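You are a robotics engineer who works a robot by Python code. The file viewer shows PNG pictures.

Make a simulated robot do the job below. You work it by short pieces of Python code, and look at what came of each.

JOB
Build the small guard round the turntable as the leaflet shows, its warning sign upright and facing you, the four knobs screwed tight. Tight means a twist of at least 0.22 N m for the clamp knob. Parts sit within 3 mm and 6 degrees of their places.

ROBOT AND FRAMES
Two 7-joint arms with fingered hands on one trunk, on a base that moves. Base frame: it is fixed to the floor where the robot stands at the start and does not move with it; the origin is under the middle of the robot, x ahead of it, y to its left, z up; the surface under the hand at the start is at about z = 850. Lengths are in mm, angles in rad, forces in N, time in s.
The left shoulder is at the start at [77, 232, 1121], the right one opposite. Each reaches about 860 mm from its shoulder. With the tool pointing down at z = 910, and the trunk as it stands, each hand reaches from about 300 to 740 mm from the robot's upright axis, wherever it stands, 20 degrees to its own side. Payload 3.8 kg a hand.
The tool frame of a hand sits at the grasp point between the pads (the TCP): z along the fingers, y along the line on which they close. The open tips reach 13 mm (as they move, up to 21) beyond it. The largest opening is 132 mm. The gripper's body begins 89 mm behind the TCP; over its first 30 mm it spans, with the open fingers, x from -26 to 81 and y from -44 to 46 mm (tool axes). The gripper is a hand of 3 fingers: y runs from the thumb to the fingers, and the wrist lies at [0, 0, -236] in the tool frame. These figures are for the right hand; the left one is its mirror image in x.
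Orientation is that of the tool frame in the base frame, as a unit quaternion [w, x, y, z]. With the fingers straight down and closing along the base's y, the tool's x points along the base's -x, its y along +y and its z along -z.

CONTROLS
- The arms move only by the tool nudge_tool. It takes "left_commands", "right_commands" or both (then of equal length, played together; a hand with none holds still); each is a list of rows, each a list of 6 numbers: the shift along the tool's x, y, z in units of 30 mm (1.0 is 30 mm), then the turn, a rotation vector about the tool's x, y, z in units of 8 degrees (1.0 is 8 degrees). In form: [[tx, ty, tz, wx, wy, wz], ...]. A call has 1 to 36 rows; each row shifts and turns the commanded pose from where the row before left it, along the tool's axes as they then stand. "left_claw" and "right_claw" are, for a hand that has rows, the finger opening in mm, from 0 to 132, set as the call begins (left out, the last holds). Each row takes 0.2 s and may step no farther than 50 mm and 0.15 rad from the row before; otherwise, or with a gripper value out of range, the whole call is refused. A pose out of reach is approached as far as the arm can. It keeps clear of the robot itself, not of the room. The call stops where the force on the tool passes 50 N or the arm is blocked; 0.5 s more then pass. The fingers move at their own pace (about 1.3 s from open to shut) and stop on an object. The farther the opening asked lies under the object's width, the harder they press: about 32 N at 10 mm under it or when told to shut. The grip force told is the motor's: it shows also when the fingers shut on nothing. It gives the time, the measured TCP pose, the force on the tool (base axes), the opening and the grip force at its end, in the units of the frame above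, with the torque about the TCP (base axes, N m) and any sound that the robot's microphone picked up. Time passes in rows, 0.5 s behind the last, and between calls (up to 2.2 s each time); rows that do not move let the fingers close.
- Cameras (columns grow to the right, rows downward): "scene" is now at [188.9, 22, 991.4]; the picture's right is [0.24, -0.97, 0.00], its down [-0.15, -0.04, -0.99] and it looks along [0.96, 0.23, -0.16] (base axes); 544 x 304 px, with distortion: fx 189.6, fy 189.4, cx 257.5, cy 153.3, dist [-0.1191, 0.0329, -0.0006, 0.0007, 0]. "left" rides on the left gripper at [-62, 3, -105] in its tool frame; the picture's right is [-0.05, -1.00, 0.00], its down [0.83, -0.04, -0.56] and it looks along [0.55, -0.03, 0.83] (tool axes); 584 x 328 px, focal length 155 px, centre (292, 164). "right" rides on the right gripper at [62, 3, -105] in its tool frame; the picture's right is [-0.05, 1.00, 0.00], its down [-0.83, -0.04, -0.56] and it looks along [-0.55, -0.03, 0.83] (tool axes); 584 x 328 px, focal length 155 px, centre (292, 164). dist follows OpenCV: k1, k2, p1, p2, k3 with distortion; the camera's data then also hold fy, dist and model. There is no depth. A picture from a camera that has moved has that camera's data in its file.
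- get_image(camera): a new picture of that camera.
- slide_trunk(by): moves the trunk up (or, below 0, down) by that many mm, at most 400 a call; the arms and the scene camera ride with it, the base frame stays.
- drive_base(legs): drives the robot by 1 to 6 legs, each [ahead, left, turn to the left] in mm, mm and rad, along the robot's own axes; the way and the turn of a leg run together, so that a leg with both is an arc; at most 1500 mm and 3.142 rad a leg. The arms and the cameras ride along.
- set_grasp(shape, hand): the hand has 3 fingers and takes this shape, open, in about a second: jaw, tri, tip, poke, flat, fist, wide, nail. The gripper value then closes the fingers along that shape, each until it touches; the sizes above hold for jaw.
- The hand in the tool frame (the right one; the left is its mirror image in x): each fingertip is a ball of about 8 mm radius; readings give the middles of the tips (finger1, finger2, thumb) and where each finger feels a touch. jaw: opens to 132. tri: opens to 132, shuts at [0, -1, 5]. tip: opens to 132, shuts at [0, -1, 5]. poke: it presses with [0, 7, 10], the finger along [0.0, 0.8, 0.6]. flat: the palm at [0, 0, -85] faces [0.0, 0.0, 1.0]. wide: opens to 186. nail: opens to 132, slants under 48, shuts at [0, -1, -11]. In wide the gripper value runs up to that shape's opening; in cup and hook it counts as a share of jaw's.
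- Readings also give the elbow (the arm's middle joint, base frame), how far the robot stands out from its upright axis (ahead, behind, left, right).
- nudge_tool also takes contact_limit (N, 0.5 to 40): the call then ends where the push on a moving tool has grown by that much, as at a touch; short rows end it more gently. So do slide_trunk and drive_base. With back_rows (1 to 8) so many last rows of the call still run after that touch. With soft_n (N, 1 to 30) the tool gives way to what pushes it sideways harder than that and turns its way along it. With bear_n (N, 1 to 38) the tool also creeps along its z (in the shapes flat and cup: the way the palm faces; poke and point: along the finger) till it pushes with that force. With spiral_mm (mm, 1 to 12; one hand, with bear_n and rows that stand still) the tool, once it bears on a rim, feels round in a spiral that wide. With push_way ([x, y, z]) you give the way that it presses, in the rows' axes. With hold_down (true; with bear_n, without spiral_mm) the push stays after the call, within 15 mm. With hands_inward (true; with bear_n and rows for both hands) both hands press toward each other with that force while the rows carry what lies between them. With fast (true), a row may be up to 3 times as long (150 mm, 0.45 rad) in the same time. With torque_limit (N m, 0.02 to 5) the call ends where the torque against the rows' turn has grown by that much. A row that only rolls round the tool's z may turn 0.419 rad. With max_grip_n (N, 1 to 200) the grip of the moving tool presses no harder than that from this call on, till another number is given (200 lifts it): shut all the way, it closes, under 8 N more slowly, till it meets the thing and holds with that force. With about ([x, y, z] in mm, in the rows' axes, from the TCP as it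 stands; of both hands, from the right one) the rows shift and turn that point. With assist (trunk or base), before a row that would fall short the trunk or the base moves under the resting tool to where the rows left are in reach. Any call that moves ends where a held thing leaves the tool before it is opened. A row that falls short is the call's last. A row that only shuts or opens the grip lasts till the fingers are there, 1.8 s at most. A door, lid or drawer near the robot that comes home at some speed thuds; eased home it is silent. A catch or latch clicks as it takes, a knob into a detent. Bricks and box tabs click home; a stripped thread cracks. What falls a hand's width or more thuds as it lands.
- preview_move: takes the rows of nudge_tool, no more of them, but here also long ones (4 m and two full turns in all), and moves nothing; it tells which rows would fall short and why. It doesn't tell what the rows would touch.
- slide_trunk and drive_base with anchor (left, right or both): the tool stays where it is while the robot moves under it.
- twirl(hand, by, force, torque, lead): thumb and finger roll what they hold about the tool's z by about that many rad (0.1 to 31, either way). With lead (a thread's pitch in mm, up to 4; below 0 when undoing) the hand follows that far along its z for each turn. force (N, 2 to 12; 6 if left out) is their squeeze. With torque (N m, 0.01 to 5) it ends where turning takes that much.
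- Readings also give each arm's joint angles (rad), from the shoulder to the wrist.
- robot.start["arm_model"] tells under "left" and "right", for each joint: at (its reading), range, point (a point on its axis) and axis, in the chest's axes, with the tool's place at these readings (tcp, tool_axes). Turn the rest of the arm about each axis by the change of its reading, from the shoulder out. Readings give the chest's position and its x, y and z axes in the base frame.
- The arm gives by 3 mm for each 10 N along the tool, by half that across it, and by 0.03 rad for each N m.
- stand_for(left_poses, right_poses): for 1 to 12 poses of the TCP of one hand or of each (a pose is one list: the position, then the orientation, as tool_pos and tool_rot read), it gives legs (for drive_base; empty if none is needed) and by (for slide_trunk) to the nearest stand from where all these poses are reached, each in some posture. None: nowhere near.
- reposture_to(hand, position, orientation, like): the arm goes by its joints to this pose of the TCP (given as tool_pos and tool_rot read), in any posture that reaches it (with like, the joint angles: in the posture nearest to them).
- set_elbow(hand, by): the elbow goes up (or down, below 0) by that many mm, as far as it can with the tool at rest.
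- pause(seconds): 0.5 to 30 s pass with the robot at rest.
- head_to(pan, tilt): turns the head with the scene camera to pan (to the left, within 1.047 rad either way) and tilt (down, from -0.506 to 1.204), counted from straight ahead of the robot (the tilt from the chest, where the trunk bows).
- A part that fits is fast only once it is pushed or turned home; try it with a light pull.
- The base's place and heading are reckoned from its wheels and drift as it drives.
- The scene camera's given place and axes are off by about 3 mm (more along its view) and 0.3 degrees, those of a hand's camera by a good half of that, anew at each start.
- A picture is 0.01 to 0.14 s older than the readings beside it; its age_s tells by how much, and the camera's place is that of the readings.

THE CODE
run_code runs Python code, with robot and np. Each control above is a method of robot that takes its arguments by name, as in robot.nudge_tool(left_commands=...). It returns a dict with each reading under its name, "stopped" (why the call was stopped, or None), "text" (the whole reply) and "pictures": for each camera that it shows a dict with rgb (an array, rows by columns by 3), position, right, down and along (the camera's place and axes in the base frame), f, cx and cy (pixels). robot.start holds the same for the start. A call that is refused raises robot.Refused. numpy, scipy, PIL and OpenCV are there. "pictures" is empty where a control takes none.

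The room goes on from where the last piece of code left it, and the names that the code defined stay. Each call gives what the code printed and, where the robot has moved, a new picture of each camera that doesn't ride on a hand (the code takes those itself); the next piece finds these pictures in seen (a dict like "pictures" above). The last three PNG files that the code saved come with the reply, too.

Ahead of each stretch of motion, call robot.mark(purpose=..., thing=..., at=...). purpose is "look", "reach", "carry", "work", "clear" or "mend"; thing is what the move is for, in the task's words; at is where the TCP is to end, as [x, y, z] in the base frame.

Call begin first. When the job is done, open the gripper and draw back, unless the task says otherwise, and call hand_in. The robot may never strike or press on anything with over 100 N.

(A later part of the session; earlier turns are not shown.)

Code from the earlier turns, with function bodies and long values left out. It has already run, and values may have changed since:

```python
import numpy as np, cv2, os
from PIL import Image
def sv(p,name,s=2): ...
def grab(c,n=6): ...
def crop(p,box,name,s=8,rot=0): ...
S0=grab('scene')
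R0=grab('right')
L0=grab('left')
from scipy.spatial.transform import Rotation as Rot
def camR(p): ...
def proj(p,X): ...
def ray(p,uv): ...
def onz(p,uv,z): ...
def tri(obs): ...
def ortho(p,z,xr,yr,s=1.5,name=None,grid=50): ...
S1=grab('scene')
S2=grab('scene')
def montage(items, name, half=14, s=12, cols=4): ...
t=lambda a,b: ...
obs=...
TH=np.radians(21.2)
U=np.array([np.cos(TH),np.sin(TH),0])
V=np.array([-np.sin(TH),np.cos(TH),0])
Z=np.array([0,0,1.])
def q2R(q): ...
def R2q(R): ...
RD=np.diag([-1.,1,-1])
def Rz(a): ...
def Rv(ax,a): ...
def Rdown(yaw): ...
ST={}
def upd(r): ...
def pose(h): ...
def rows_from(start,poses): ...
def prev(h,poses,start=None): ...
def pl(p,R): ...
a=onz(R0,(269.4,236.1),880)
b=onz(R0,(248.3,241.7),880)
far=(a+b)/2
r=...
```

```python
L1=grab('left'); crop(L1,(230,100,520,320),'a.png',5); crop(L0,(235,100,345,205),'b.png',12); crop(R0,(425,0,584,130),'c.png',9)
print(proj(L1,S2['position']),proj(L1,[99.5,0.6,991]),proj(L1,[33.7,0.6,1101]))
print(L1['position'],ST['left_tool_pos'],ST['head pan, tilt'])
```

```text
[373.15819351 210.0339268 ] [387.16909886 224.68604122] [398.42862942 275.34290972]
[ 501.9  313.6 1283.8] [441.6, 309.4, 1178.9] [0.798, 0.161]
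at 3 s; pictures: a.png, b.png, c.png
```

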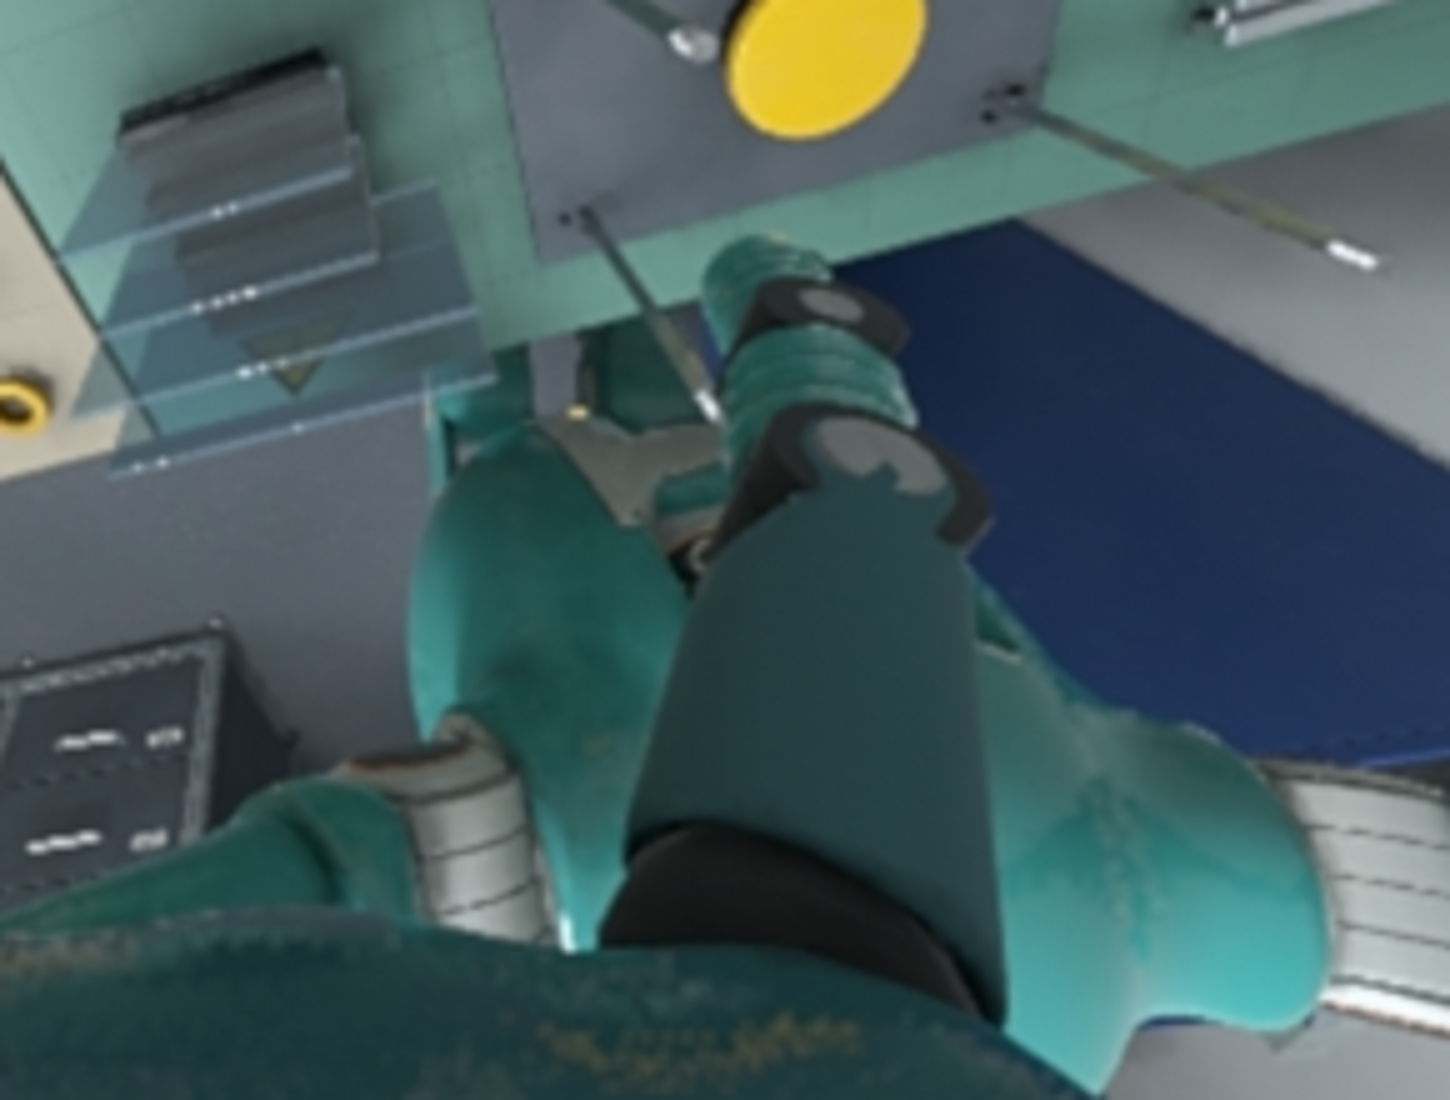

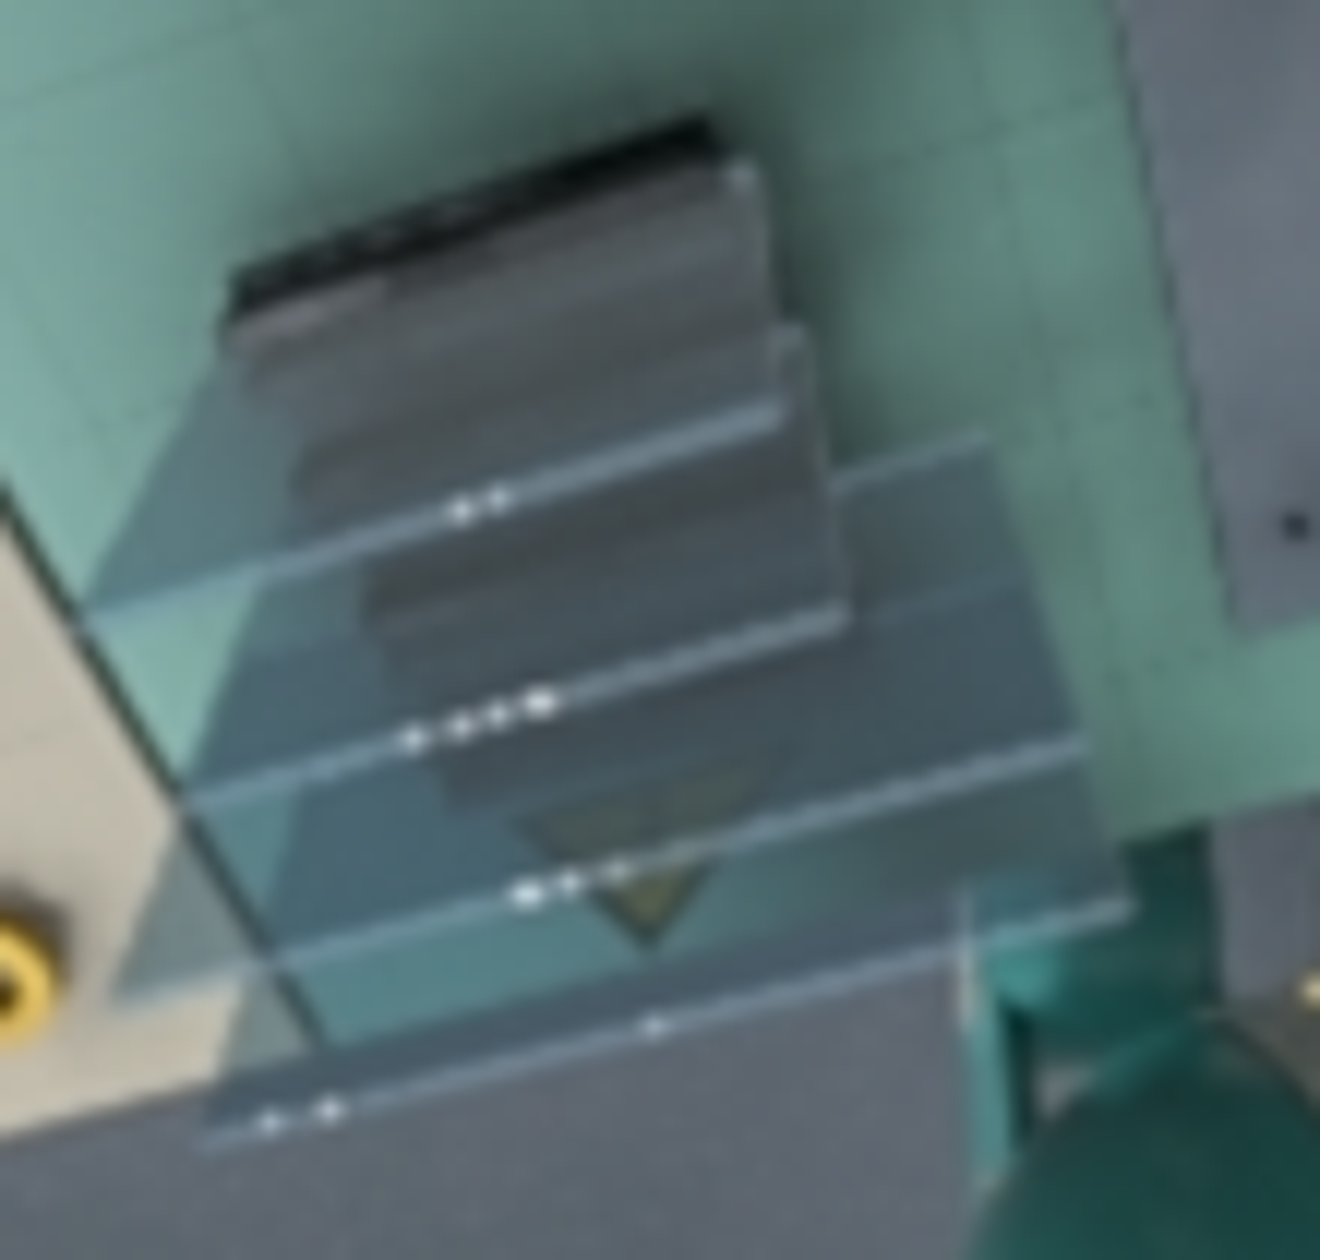

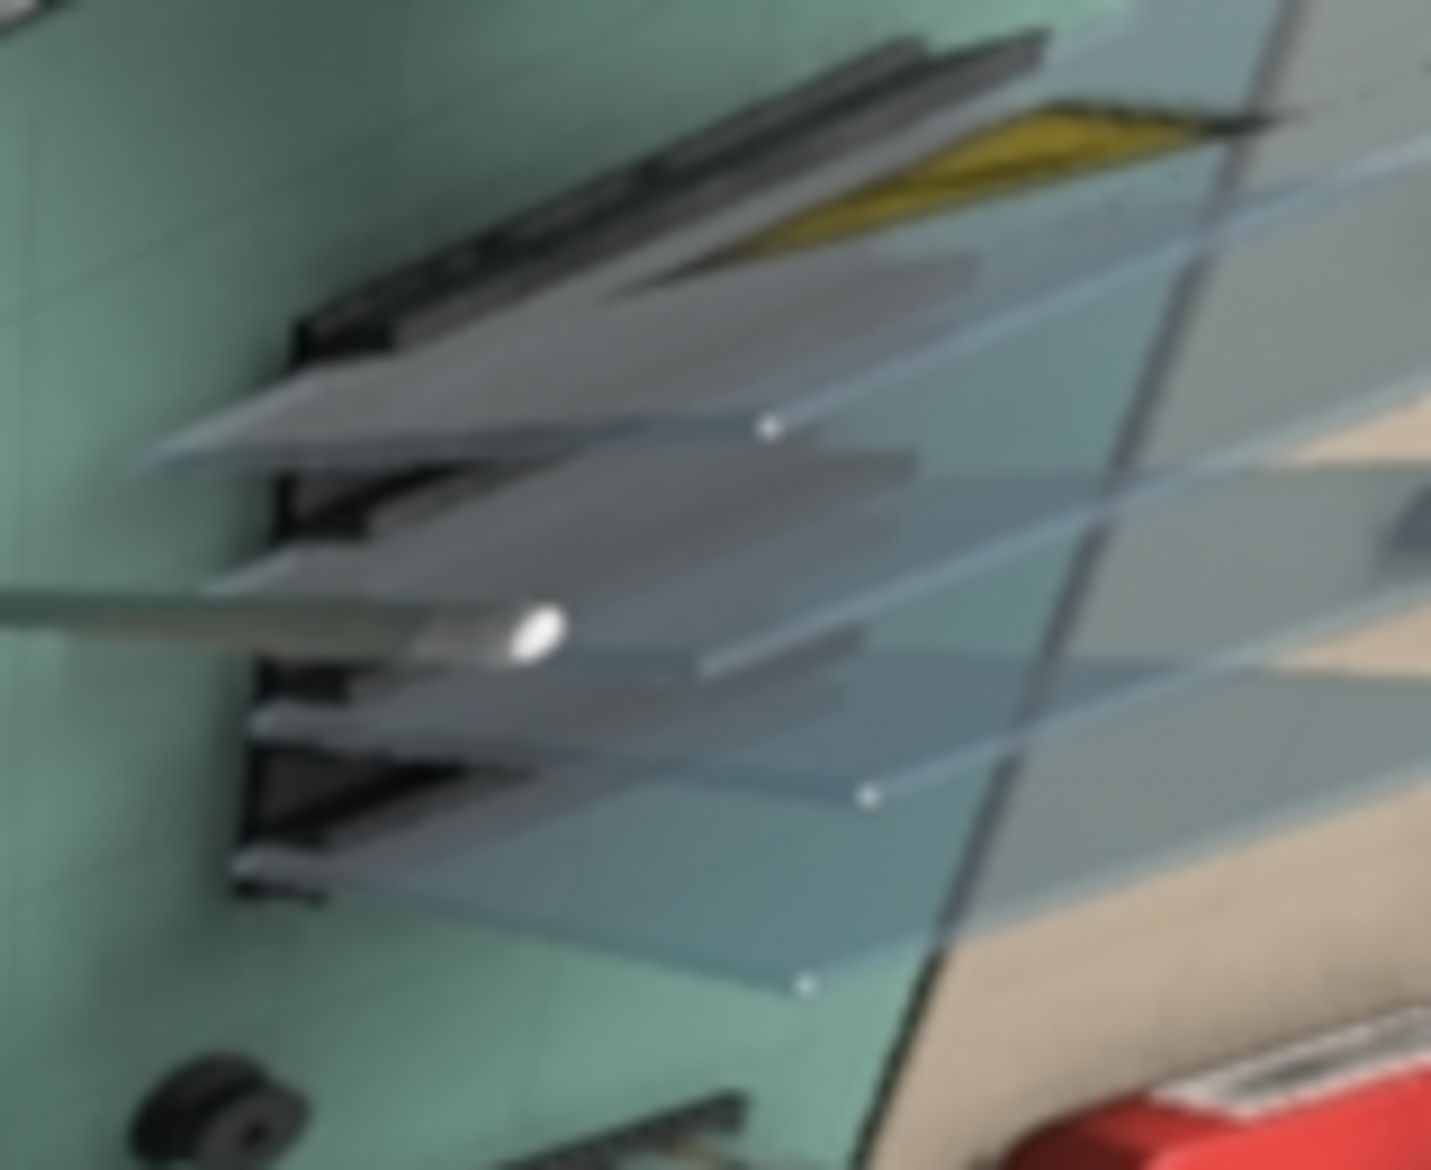

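```python
from scipy.spatial.transform import Slerp
from scipy.optimize import least_squares
def T(u,v,z): return U*u+V*v+Z*z
def toT(p): p=np.asarray(p,float); return np.array([p@U,p@V,p[2]])
def dense(wps,rad=40):
    P=[np.array(w[0],float) for w in wps]; Rs=Rot.from_matrix([w[1] for w in wps]); n=len(P)
    sl=Slerp(np.arange(n),Rs)
    pts=[];ss=[]
    def lin(s):
        i=min(int(s),n-2); return P[i]+(P[i+1]-P[i])*(s-i)
    cur=0.
    for i in range(1,n):
        if i<n-1:
            r=wps[i][2] if len(wps[i])>2 else rad
            l0=max(np.linalg.norm(P[i]-P[i-1]),1e-6); l1=max(np.linalg.norm(P[i+1]-P[i]),1e-6)
            a=i-min(r/l0,0.5 if i>1 else 0.9); b=i+min(r/l1,0.5 if i<n-2 else 0.9)
        else: a=b=n-1
        for s in np.linspace(cur,a,60,endpoint=(i==n-1)): pts.append(lin(s)); ss.append(s)
        if i<n-1:
            for t_ in np.linspace(0,1,40,endpoint=False):
                pts.append((1-t_)**2*lin(a)+2*t_*(1-t_)*P[i]+t_**2*lin(b)); ss.append((1-t_)**2*a+2*t_*(1-t_)*i+t_**2*b)
        cur=b
    return np.array(pts),np.clip(np.array(ss),0,n-1),sl
def path(start,wps,v=40,w=0.125,n=None,rad=40,ease=2.0):
    pts,ss,sl=dense([start]+list(wps),rad); Rs=sl(ss)
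    dp=np.linalg.norm(np.diff(pts,axis=0),axis=1); dw=(Rs[:-1].inv()*Rs[1:]).magnitude()
    c=np.r_[0,np.cumsum(np.maximum(dp/v,dw/w)+1e-9)]
    if n is None: n=max(2,int(np.ceil(c[-1]+ease)))
    k=np.arange(n)+.5; sp=np.minimum(1,np.minimum(k,n-k)/max(ease,1e-3)); f=np.cumsum(sp)/sp.sum()*c[-1]
    out=[]
    for x in f:
        out.append((np.array([np.interp(x,c,pts[:,j]) for j in range(3)]), sl(min(np.interp(x,c,ss),ss[-1])).as_matrix()))
    return out
CMD={'left':pose('left'),'right':pose('right')}
LOG=[]
def brief(r,hs=('left','right')):
    s='stopped: %s | t=%s'%(r['stopped'],r['clock'])
    for h in hs:
        p,R=pose(h); Rr=Rot.from_matrix(R@RD.T); e=Rr.as_euler('zxy',degrees=True)
        zt=R[:,2]
        s+='\n %s p=%s T=%s yaw=%.2f ztilt(u,v)=(%.2f,%.2f) F(T)=%s M(T)=%s w=%s g=%s'%(h,p.round(1),toT(p).round(1),np.degrees(np.arctan2(-R[0,1],R[1,1])),np.degrees(zt@U),np.degrees(zt@V),toT(r[h+'_ft_force']).round(1),toT(r[h+'_ft_torque']).round(2),r[h+'_gripper_width'],r[h+'_grip_force'])
        s+='\n    q=%s elbow(T)=%s cmd-meas=%s %s'%(r[h+'_joint angles'],toT(r[h+'_elbow']).round(),toT(CMD[h][0]-p).round(1),toT(np.degrees(Rot.from_matrix(CMD[h][1]@R.T).as_rotvec())).round(2))
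    known=('stopped','text','clock','pictures','trunk travel left (down, up)','robot x, y, heading','stands out','chest position','chest axes','head pan, tilt')
    std=['tool_pos','tool_rot','ft_force','ft_torque','gripper_width','grip_force','shape','fingertips','joint angles','elbow']
    for line in r['text'].split('\n'):
        k=line.split(':')[0]
        if k in known or any(k==h+'_'+x for h in ('left','right') for x in std): continue
        if line.strip(): s+='\n  > '+line
    s+='\n chest %s'%(r['chest position'],)
    print(s)
def go(left=None,right=None,lc=None,rc=None,v=40,w=0.125,rad=40,ease=2.0,meas=False,tail=0,dry=False,quiet=False,n=None,**kw):
    W={h:x for h,x in (('left',left),('right',right)) if x is not None}
    st={h:(pose(h) if meas else CMD[h]) for h in W}
    if n is None: n=max(len(path(st[h],W[h],v,w,None,rad,ease)) for h in W)
    ps={h:path(st[h],W[h],v,w,n,rad,ease) for h in W}
    args={h+'_commands':rows_from(st[h],ps[h])+[[0.]*6]*tail for h in W}
    if dry:
        r=robot.preview_move(**args); print(n,'rows:',r['text'].split('\nleft fing')[0].split('\nright fing')[0]); return ps
    if lc is not None: args['left_claw']=float(lc)
    if rc is not None: args['right_claw']=float(rc)
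    r=upd(robot.nudge_tool(**args,**kw)); LOG.append(r['text'])
    for h in W:
        if r['stopped'] or any(k in kw for k in ('bear_n','soft_n','spiral_mm')): CMD[h]=pose(h)
        elif meas:
            p0,R0_=st[h]; pc,Rc=CMD[h]; D=Rc@R0_.T; CMD[h]=(pc+D@(ps[h][-1][0]-p0),D@ps[h][-1][1])
        else: CMD[h]=ps[h][-1]
    if not quiet: brief(r,tuple(W))
    return r
AM=robot.start['arm_model']
def fk(h,q,chest=None):
    m=AM[h]; R=np.eye(3); t=np.zeros(3); pts=[]
    for i in range(7):
        a=np.array(m['axis'][i]); p=np.array(m['point'][i]); pts.append(R@p+t)
        Ri=Rot.from_rotvec(a/np.linalg.norm(a)*(q[i]-m['at'][i])).as_matrix()
        t=t+R@(p-Ri@p); R=R@Ri
    cp,cR=chest or (np.array(ST['chest position']),np.array(ST['chest axes']).T)
    return cR@(R@np.array(m['tcp'])+t)+cp, cR@R@np.array(m['tool_axes']).T, np.array(pts)@cR.T+cp
for h in ('left','right'):
    p,R,pts=fk(h,ST[h+'_joint angles']); print(p.round(1),pts.round())
go(left=[([558,310,1125],Rdown(111.2))],right=[([470,-300,1150],Rdown(21.2))],dry=True);
go(left=[([558,310,1125],Rdown(-68.8))],dry=True);
for p in ([605,-485,866],[730,-390,866],[700,-400,866]): print(prev('right',[([p[0],p[1],1000],Rdown(25)),(p,Rdown(25))])['text'])
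print(prev('left',[([670,365,1000],Rdown(-69)),([670,365,866],Rdown(-69))])['text'])
```

```text
[ 440.6  310.3 1180.3] [[  52.  174. 1093.]
 [  77.  232. 1121.]
 [ 117.  309. 1164.]
 [ 231.  471. 1276.]
 [ 307.  436. 1330.]
 [ 440.  311. 1417.]
 [ 440.  311. 1362.]]
[ 348.9 -129.5 1193.3] [[  52. -173. 1093.]
 [  78. -232. 1119.]
 [ 145. -286. 1164.]
 [ 308. -388. 1285.]
 [ 336. -312. 1343.]
 [ 349. -130. 1430.]
 [ 349. -130. 1375.]]
18 rows: every row is in reach
12 rows: every row is in reach
every row is in reach
right fingertips at the last pose, as now bent (base frame): [[564.0, -422.0, 861.0], [586.0, -412.0, 861.0], [638.0, -552.0, 862.0]]
right hand would fall short: row 1, 2 (row 1: the arm is stretched; short by 76.0 mm and 0.052 rad; no clear posture reaches the last pose from here; it does with the base 100.0 mm ahead and 0.0 to the left; it does with the tool turned by [-0.175, -0.489, 0.0] rad about the base axes; with assist the robot looks for a place from which the rows are in reach)
right fingertips at the last pose, as now bent (base frame): [[689.0, -327.0, 861.0], [711.0, -317.0, 861.0], [763.0, -457.0, 862.0]]
right hand would fall short: row 1, 2 (row 1: the arm is stretched; short by 42.0 mm and 0.035 rad; no clear posture reaches the last pose from here; it does with the base 100.0 mm ahead and 0.0 to the left; it does with the tool turned by [-0.471, -0.227, 0.0] rad about the base axes; with assist the robot looks for a place from which the rows are in reach)
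right fingertips at the last pose, as now bent (base frame): [[659.0, -337.0, 861.0], [681.0, -327.0, 861.0], [733.0, -467.0, 862.0]]
every row is in reach
left fingertips at the last pose, as now bent (base frame): [[743.0, 381.0, 861.0], [734.0, 403.0, 861.0], [599.0, 338.0, 862.0]]
at 3 s; pictures: scene
```

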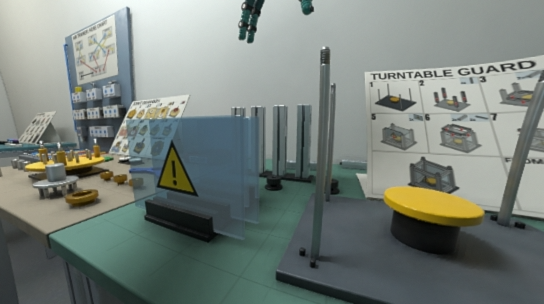

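```python
robot.mark(purpose="look",thing="posts and rods",at=[442,309,1179])
upd(robot.head_to(pan=0.3,tilt=0.05))
PICS=[]
def snap(c,n=5):
    p=grab(c,n); p['cam']=c
    if c!='scene': p['tp'],p['tR']=pose(c); p['w']=ST[c+'_gripper_width']; p['tips']=ST[c+'_fingertips']
    PICS.append(p); return p
for p,c in ((S0,'scene'),(S1,'scene'),(S2,'scene'),(L0,'left'),(R0,'right')):
    p['cam']=c
    if c!='scene': p['tp'],p['tR']=pose(c)
    PICS.append(p)
S3=snap('scene')
robot.mark(purpose="reach",thing="first post",at=[558,310,1110])
r=go(left=[([558,310,1110],Rdown(111.2))],right=[([560,-310,1100],Rdown(24))],lc=70,rc=62)
L2=snap('left');R2=snap('right');S4=snap('scene')
sv(L2,'a.png',3);sv(R2,'b.png',3);sv(S4,'c.png',3)
for p in (L0,L2,R0,R2): print((p['tR'].T@(p['position']-p['tp'])).round(2),(camR(p)@p['tR']).round(4).tolist())
for h in ('left','right'): print(fk(h,ST[h+'_joint angles'])[0].round(1), ST[h+'_fingertips'])
print(S3['position'],S4['position'])
```

```text
stopped: None | t=9.0
 left p=[ 555.9  311.3 1109.6] T=[ 630.9   89.2 1109.6] yaw=111.19 ztilt(u,v)=(0.06,-0.09) F(T)=[ 0.1 -0.5  0.1] M(T)=[0. 0. 0.] w=69.4 g=0.0
    q=[2.491, 1.264, -1.763, 1.257, -1.105, 1.766, 0.853] elbow(T)=[ 422.  290. 1279.] cmd-meas=[ 1.5 -2.   0.4] [0.09 0.06 0.01]
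 right p=[ 561.2 -308.4 1100.8] T=[ 411.7 -490.5 1100.8] yaw=24.01 ztilt(u,v)=(-0.04,-0.23) F(T)=[0.5 0.5 0.1] M(T)=[-0.01  0.01  0.02] w=61.4 g=0.2
    q=[2.29, 1.264, -1.449, 1.264, 1.892, -1.862, -1.456] elbow(T)=[ 126. -509. 1242.] cmd-meas=[-1.7 -1.1 -0.8] [ 0.23 -0.04 -0.01]
  > left joints allow a turn about the tool's z of: [3.84, -2.269]
  > right joints allow a turn about the tool's z of: [4.538, -1.571]
 chest [33.5, 0.5, 1101.0]
[ -60.29    4.32 -104.9 ] [[-0.0538, -0.9986, -0.0002], [0.8315, -0.0447, -0.5536], [0.5528, -0.03, 0.8328]]
[ -61.3     2.97 -106.3 ] [[-0.0513, -0.9987, 0.0014], [0.83, -0.0435, -0.5561], [0.5555, -0.0273, 0.831]]
[  59.6    4.2 -104.9] [[-0.0532, 0.9986, 0.0006], [-0.8308, -0.0439, -0.5549], [-0.554, -0.0301, 0.8319]]
[  60.94    3.06 -104.06] [[-0.0518, 0.9987, -0.0007], [-0.8312, -0.0435, -0.5543], [-0.5535, -0.0282, 0.8323]]
[ 557.2  310.8 1110.5] [[-12.4, 42.3, 4.7], [12.3, 42.8, 4.9], [0.3, -44.2, 4.3]]
[ 560.8 -308.6 1100.7] [[12.6, 38.9, 4.9], [-11.9, 39.2, 4.7], [-0.8, -40.1, 4.0]]
[ 185.7   27.1 1001.2] [ 185.5   27.  1000.8]
at 9 s; pictures: scene, a.png, b.png, c.png
```

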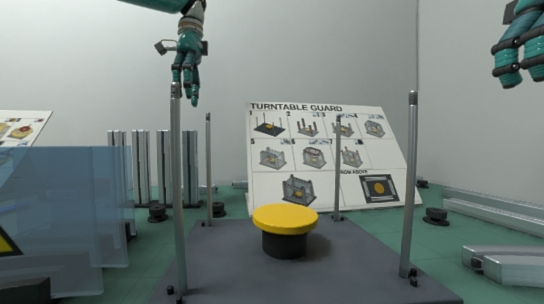

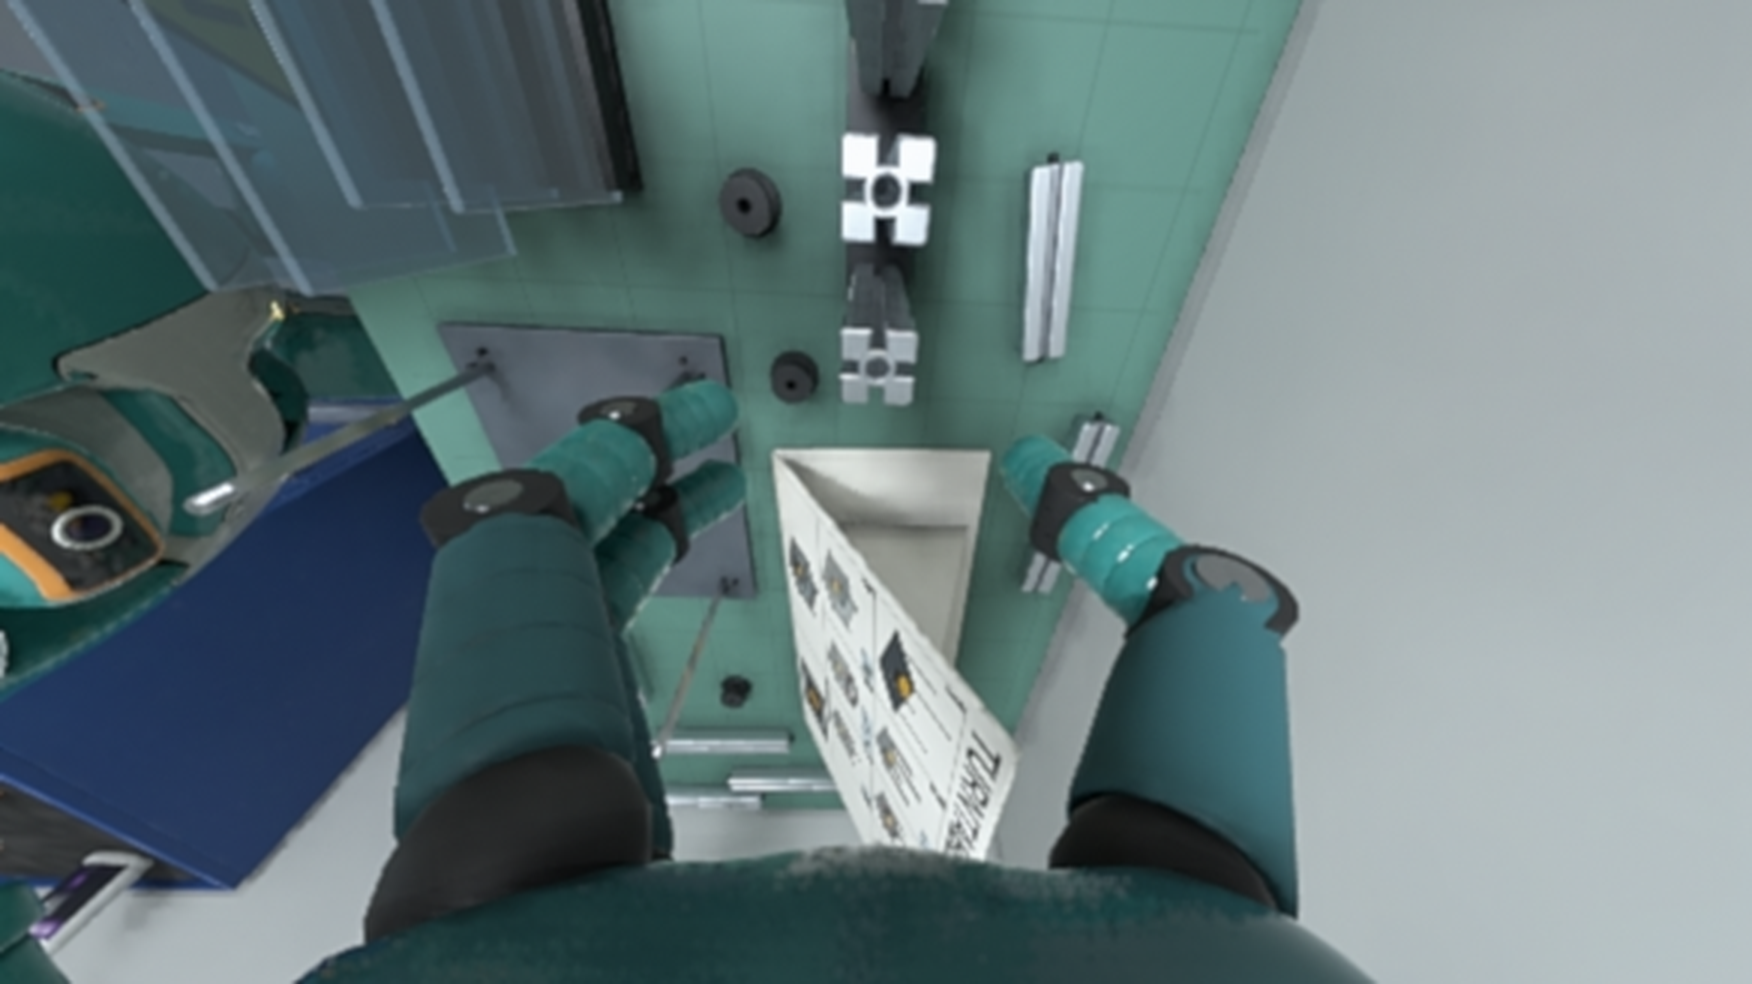

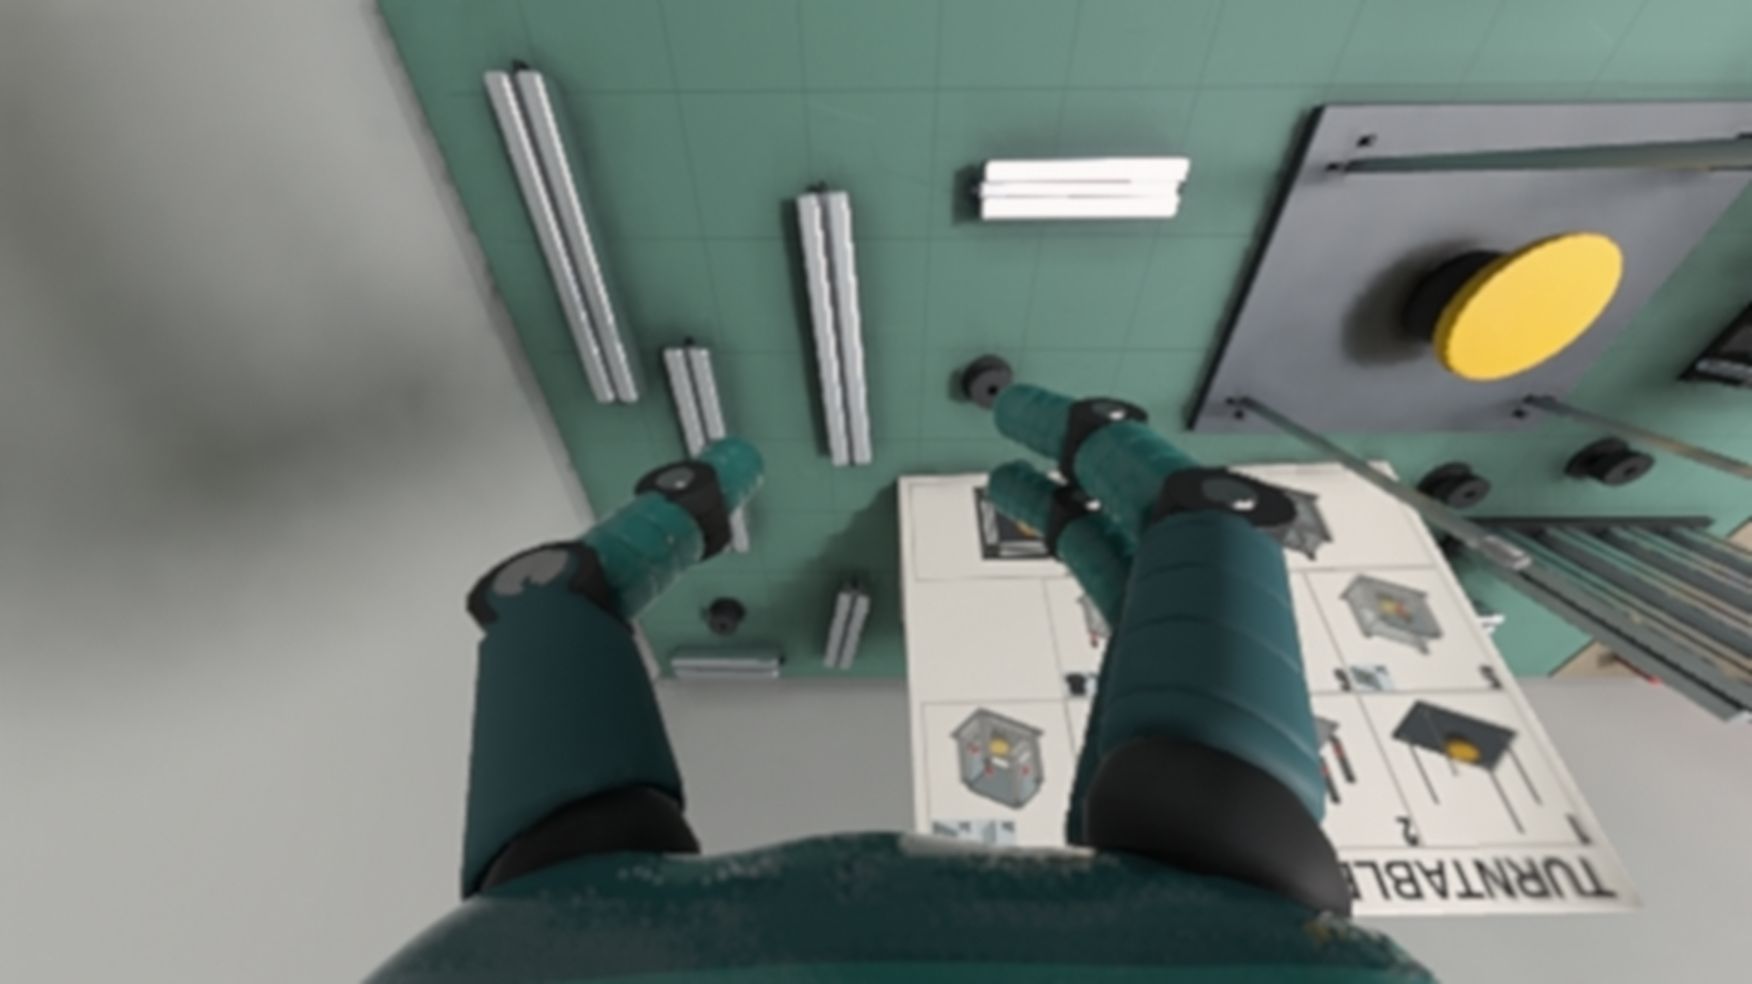

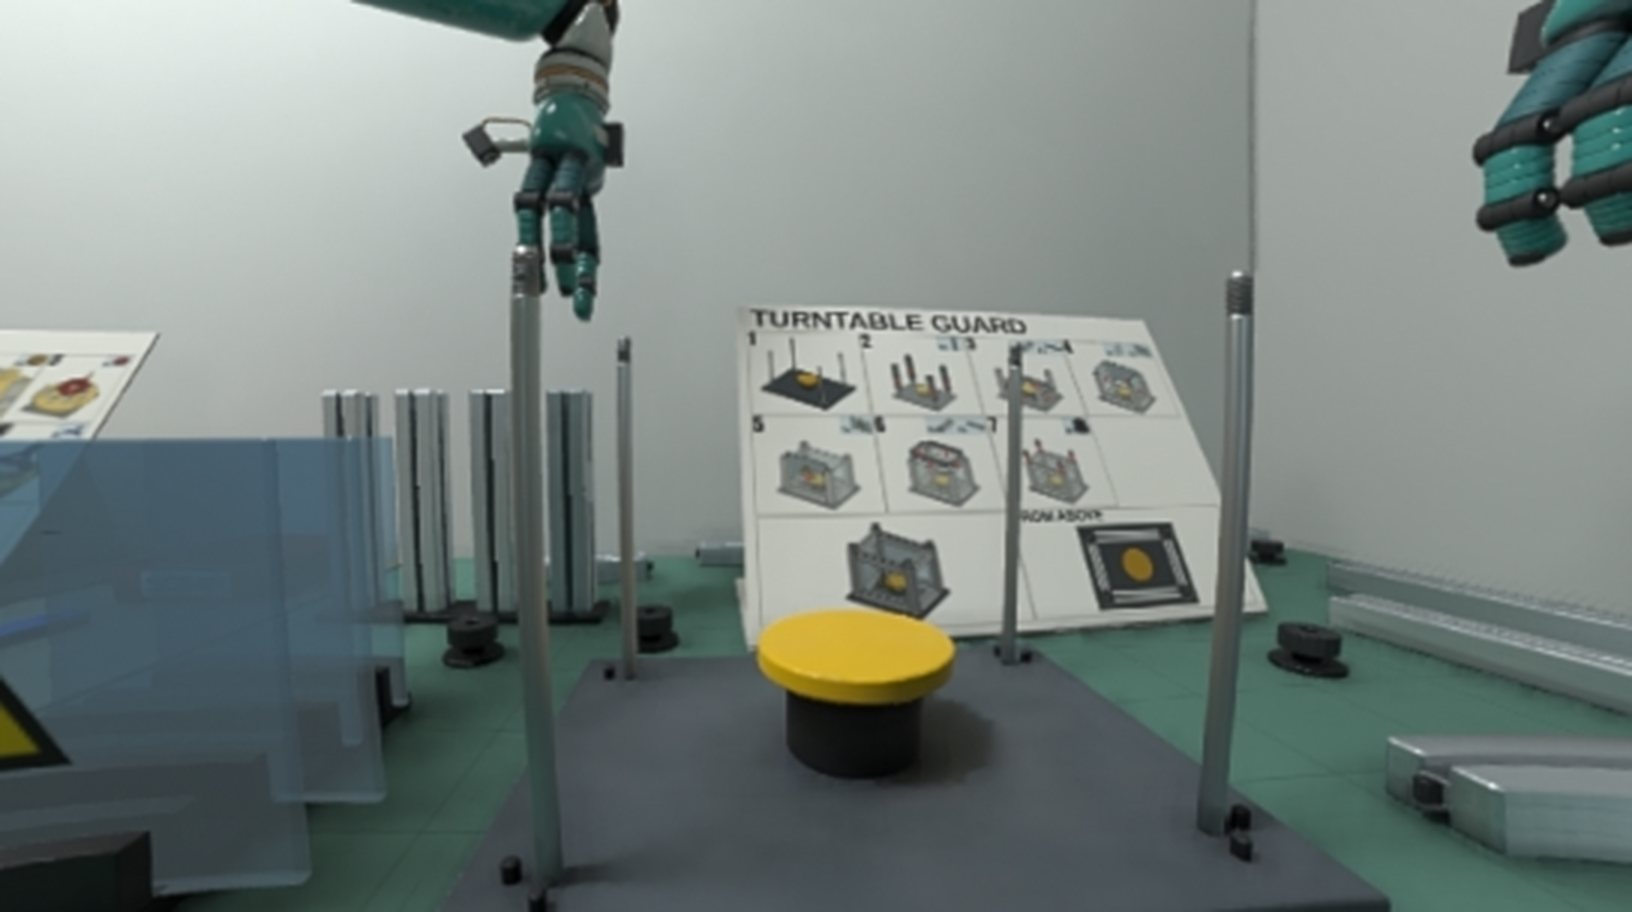

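```python
from scipy.ndimage import map_coordinates, gaussian_filter1d
CAL={c:np.zeros(6) for c in ('scene','left','right')}
def cal(p,d=None,e=None):
    d=CAL[p['cam']] if d is None else d
    if e is None: e=p.get('e',np.zeros(6))
    d=d+e
    R=camR(p); u_,_,vt=np.linalg.svd(R); R=u_@vt
    q=dict(p); q['position']=p['position']+R.T@d[:3]; R2_=Rot.from_rotvec(d[3:]*1e-3).as_matrix()@R
    q['right'],q['down'],q['along']=R2_; return q
def seg(a,b,n=12,m=0.08):
    a=np.array(a,float);b=np.array(b,float); t_=np.linspace(m,1-m,n)[:,None]
    return a+(b-a)*t_, np.repeat(((b-a)/np.linalg.norm(b-a))[None],n,0)
def circ(c,r,n=24,a0=0,a1=360):
    a=np.radians(np.linspace(a0,a1,n,endpoint=False)); c=np.array(c,float)
    return c+r*np.c_[np.cos(a),np.sin(a),0*a], np.c_[-np.sin(a),np.cos(a),0*a]
def cyl(campos,c,r,z0,z1,n=12):
    d=np.array([c[0]-campos[0],c[1]-campos[1],0]); L=np.linalg.norm(d); d/=L; s=np.array([-d[1],d[0],0]); k=min(r/L,.99)
    out=[]
    for sg in (1,-1):
        o=np.array([c[0],c[1],0])+r*(sg*s*np.sqrt(1-k*k)-d*k); out.append(seg(o+Z*z0,o+Z*z1,n,0))
    return out
def cat(L): return np.vstack([l[0] for l in L]),np.vstack([l[1] for l in L])
def find_edges(p,X,Tn,rng=2.5,thr=6,pol=None):
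    uv=proj(p,X); t_=proj(p,X+Tn*0.5)-uv; t_/=np.linalg.norm(t_,axis=1,keepdims=True)+1e-9; n=np.c_[-t_[:,1],t_[:,0]]
    s=np.arange(-rng-1.5,rng+1.51,0.125); H,W=p['rgb'].shape[:2]
    prof=0
    img=p['rgb'].astype(np.float32)
    for k in (-1,0,1):
        Pq=(uv[:,None,:]+n[:,None,:]*s[None,:,None]+t_[:,None,:]*k*0.8-0.5).astype(np.float32)
        prof=prof+cv2.remap(img,Pq[...,0],Pq[...,1],cv2.INTER_CUBIC,borderMode=cv2.BORDER_REPLICATE)/3
    g=gaussian_filter1d(prof,3,axis=1,order=1,mode='nearest')*8
    m=np.sqrt((g**2).mean(-1)); off=np.zeros(len(X)); ok=np.zeros(len(X),bool); st=np.zeros(len(X))
    for i in range(len(X)):
        if not(3<uv[i,0]<W-3 and 3<uv[i,1]<H-3): continue
        mm=m[i]; pk=np.where((mm[1:-1]>mm[:-2])&(mm[1:-1]>=mm[2:])&(np.abs(s[1:-1])<=rng)&(mm[1:-1]>thr))[0]+1
        if len(pk)==0: continue
        j=pk[np.argmax(np.sqrt(mm[pk])*np.exp(-0.5*(s[pk]/(rng*0.7))**2))]
        d=0.5*(mm[j-1]-mm[j+1])/(mm[j-1]-2*mm[j]+mm[j+1]-1e-9); off[i]=s[j]+d*0.125; ok[i]=True; st[i]=mm[j]
    return uv+n*off[:,None],n,ok,st
def draw(p,name,lines=(),pts=(),box=None,s=3,ret=False):
    H,W=p['rgb'].shape[:2]; box=box or (0,0,W,H); box=[int(round(b)) for b in box]
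    im=Image.fromarray(p['rgb']).crop(box); im=np.array(im.resize((int(im.width*s),int(im.height*s)),Image.BICUBIC))
    f=lambda q:(int(round((q[0]-box[0])*s*16-8)),int(round((q[1]-box[1])*s*16-8)))
    for L in lines:
        col=(255,0,0)
        if isinstance(L,tuple): L,col=L
        L=np.array(L,float); L=np.vstack([np.linspace(L[i],L[i+1],8) for i in range(len(L)-1)]); q=proj(p,L)
        for i in range(len(q)-1):
            if np.abs(q[i:i+2]).max()<2000: cv2.line(im,f(q[i]),f(q[i+1]),col,1,cv2.LINE_AA,4)
    for Q,col in pts:
        for q in Q:
            if np.abs(q).max()<2000: cv2.circle(im,f(q),24,col,-1,cv2.LINE_AA,4)
    if name: Image.fromarray(im).save(name)
    if ret: return im
# manual point BA to start
obs['FLt']+= [(S4,t(525,246)),(L2,t(188,508))]
obs['FRt']+= [(S4,t(1240,271))]
obs['BLt']+= [(S4,t(624,338))]
obs['BRt']+= [(S4,t(1016,345)),(L2,t(656,752)),(R2,t(1524,561))]
obs['FLb']+= [(L2,t(484,369))]; obs['FRb']+=[(R2,t(1350,166))]; obs['BRb']+=[(R2,t(1245,403)),(L2,t(726,585))]; obs['BLb']+=[(R2,t(1535,404))]
obs['P3']+=[(L2,t(886,191)),(S4,t(494,391))]; obs['P4']+=[(L2,t(878,366)),(S4,t(569,392))]
obs['cFL']=[(S0,t(364,874)),(S2,t(829,815)),(L2,t(442,324)),(R0,t(1245,142)),(L0,t(1014,456))]
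obs['cFR']=[(S0,t(1271,765)),(S1,t(638,703)),(R2,t(1323,106)),(R0,t(908,300)),(S4,t(1388,903))]
obs['cBL']=[(S0,t(549,589)),(L0,t(977,244)),(L2,t(721,338)),(S4,t(591,661))]
obs['cBR']=[(L0,t(1361,105)),(L2,t(754,597)),(R2,t(1198,431)),(S1,t(428,583))]
obs['K1']=[(L0,t(860,244)),(L2,t(744,205)),(R0,t(1357,374)),(R2,t(1632,465)),(S4,t(472,618))]
obs['K2']=[(L0,t(1002,152)),(L2,t(791,384)),(R2,t(1470,489))]
obs['K3']=[(L0,t(1660,73)),(R2,t(993,390)),(R0,t(823,507)),(S4,t(1308,626))]
names=list(obs); X0=np.array([tri(obs[k])[0] for k in names])
cams=['scene','left','right']
def res(x):
    r=[]; C={c:x[6*i:6*i+6] for i,c in enumerate(cams)}; Xs=x[18:].reshape(-1,3); cache={}
    for k,X in zip(names,Xs):
        for p,uv in obs[k]:
            if id(p) not in cache: cache[id(p)]=cal(p,C[p['cam']])
            r+=list((proj(cache[id(p)],X)-uv)/0.5)
    r+=list(C['scene']/[3,3,6,5,5,5])+list(C['left']/[2,2,3,3,3,3])+list(C['right']/[2,2,3,3,3,3])
    return np.array(r)
sol=least_squares(res,np.r_[np.zeros(18),X0.ravel()],loss='soft_l1')
for i,c in enumerate(cams): CAL[c]=sol.x[6*i:6*i+6]; print(c,CAL[c].round(2))
for k,X in zip(names,sol.x[18:].reshape(-1,3)): print(k,toT(X).round(1),[np.round(proj(cal(p),X)-uv,1).tolist() for p,uv in obs[k]])
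```

```text
scene [-0.4   2.69 -3.89 -2.57 -0.21 -2.51]
left [ 0.2  -0.14  0.28 -1.03 -2.66 -1.15]
right [ 0.7  -1.02 -3.83 -2.14  0.14  0.05]
FLt [ 338.4   16.9 1051. ] [[-0.3, -0.3], [-0.2, 0.0], [-0.2, -0.1], [-0.0, -0.1], [1.8, 0.3]]
FRt [ 338.6 -202.6 1050.3] [[0.8, 0.2], [-0.4, 0.2], [0.6, -0.1], [1.9, 0.7], [-0.2, 0.2]]
BLt [ 488.6   17.7 1049.6] [[-0.1, 0.6], [0.2, 0.4], [1.4, 0.3], [0.8, 0.6], [-0.2, 0.1]]
BRt [ 489.  -202.9 1050.3] [[0.5, -0.0], [-0.3, 0.0], [-0.4, -0.0], [0.8, 0.6], [0.1, -1.0], [-0.8, 5.4], [-1.5, 0.0]]
FLb [335.4  16.3 864.9] [[-0.1, -0.2], [-0.5, -1.3], [0.8, -0.0], [0.3, -0.7]]
FRb [ 339.1 -203.6  862.7] [[-0.1, 0.1], [0.6, -0.4], [0.8, 0.1], [-4.4, -2.7], [0.1, -0.3]]
BLb [490.7  20.2 866.4] [[-1.7, -2.6], [0.1, -0.9], [-0.8, -1.1], [-0.2, -0.5]]
BRb [ 491.1 -203.3  864.1] [[0.1, -0.9], [0.2, -0.3], [-0.2, 0.0], [0.8, -0.8], [-0.5, -0.2], [0.1, -1.4]]
P1 [ 631.1  267.2 1033.1] [[-0.1, 0.2], [0.2, 0.2], [0.1, -0.1]]
P2 [ 631.5  207.6 1033.1] [[-0.1, 0.1], [0.1, 0.0], [0.1, 0.0]]
P3 [ 631.8  148.1 1032.7] [[0.2, -0.1], [0.1, -0.0], [-0.0, -0.2], [0.1, -0.1]]
P4 [ 631.7   88.4 1031.3] [[0.0, -0.4], [0.2, 0.5], [-0.1, 0.7], [1.4, -0.0], [-0.6, 0.1], [-0.1, -0.0]]
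cFL [311.4  46.3 858.2] [[0.3, 0.8], [0.2, -0.9], [-0.2, -0.4], [0.4, -0.1], [0.1, -0.3]]
cFR [ 310.6 -232.5  859.8] [[-0.0, 1.3], [-0.1, 0.1], [0.1, -0.2], [-0.8, 0.3], [0.0, -0.6]]
cBL [517.   46.1 859.9] [[0.0, 0.1], [-0.6, 0.0], [-0.2, 0.0], [0.4, -0.1]]
cBR [ 517.  -230.4  860. ] [[0.1, 0.4], [0.2, -0.0], [-1.5, -0.3], [-0.8, -0.3]]
K1 [546.7 133.4 874.5] [[0.2, 0.3], [-0.3, 0.1], [1.4, 1.1], [-0.3, 1.7], [-0.1, 1.2]]
K2 [570.   18.2 873. ] [[0.1, 0.2], [-0.2, -0.2], [-0.2, 1.2]]
K3 [ 476.5 -402.5  875.2] [[0.1, 0.0], [0.4, 0.1], [-0.2, 1.6], [0.0, 0.4]]
at 9 s; pictures: none, as the robot has not moved
```

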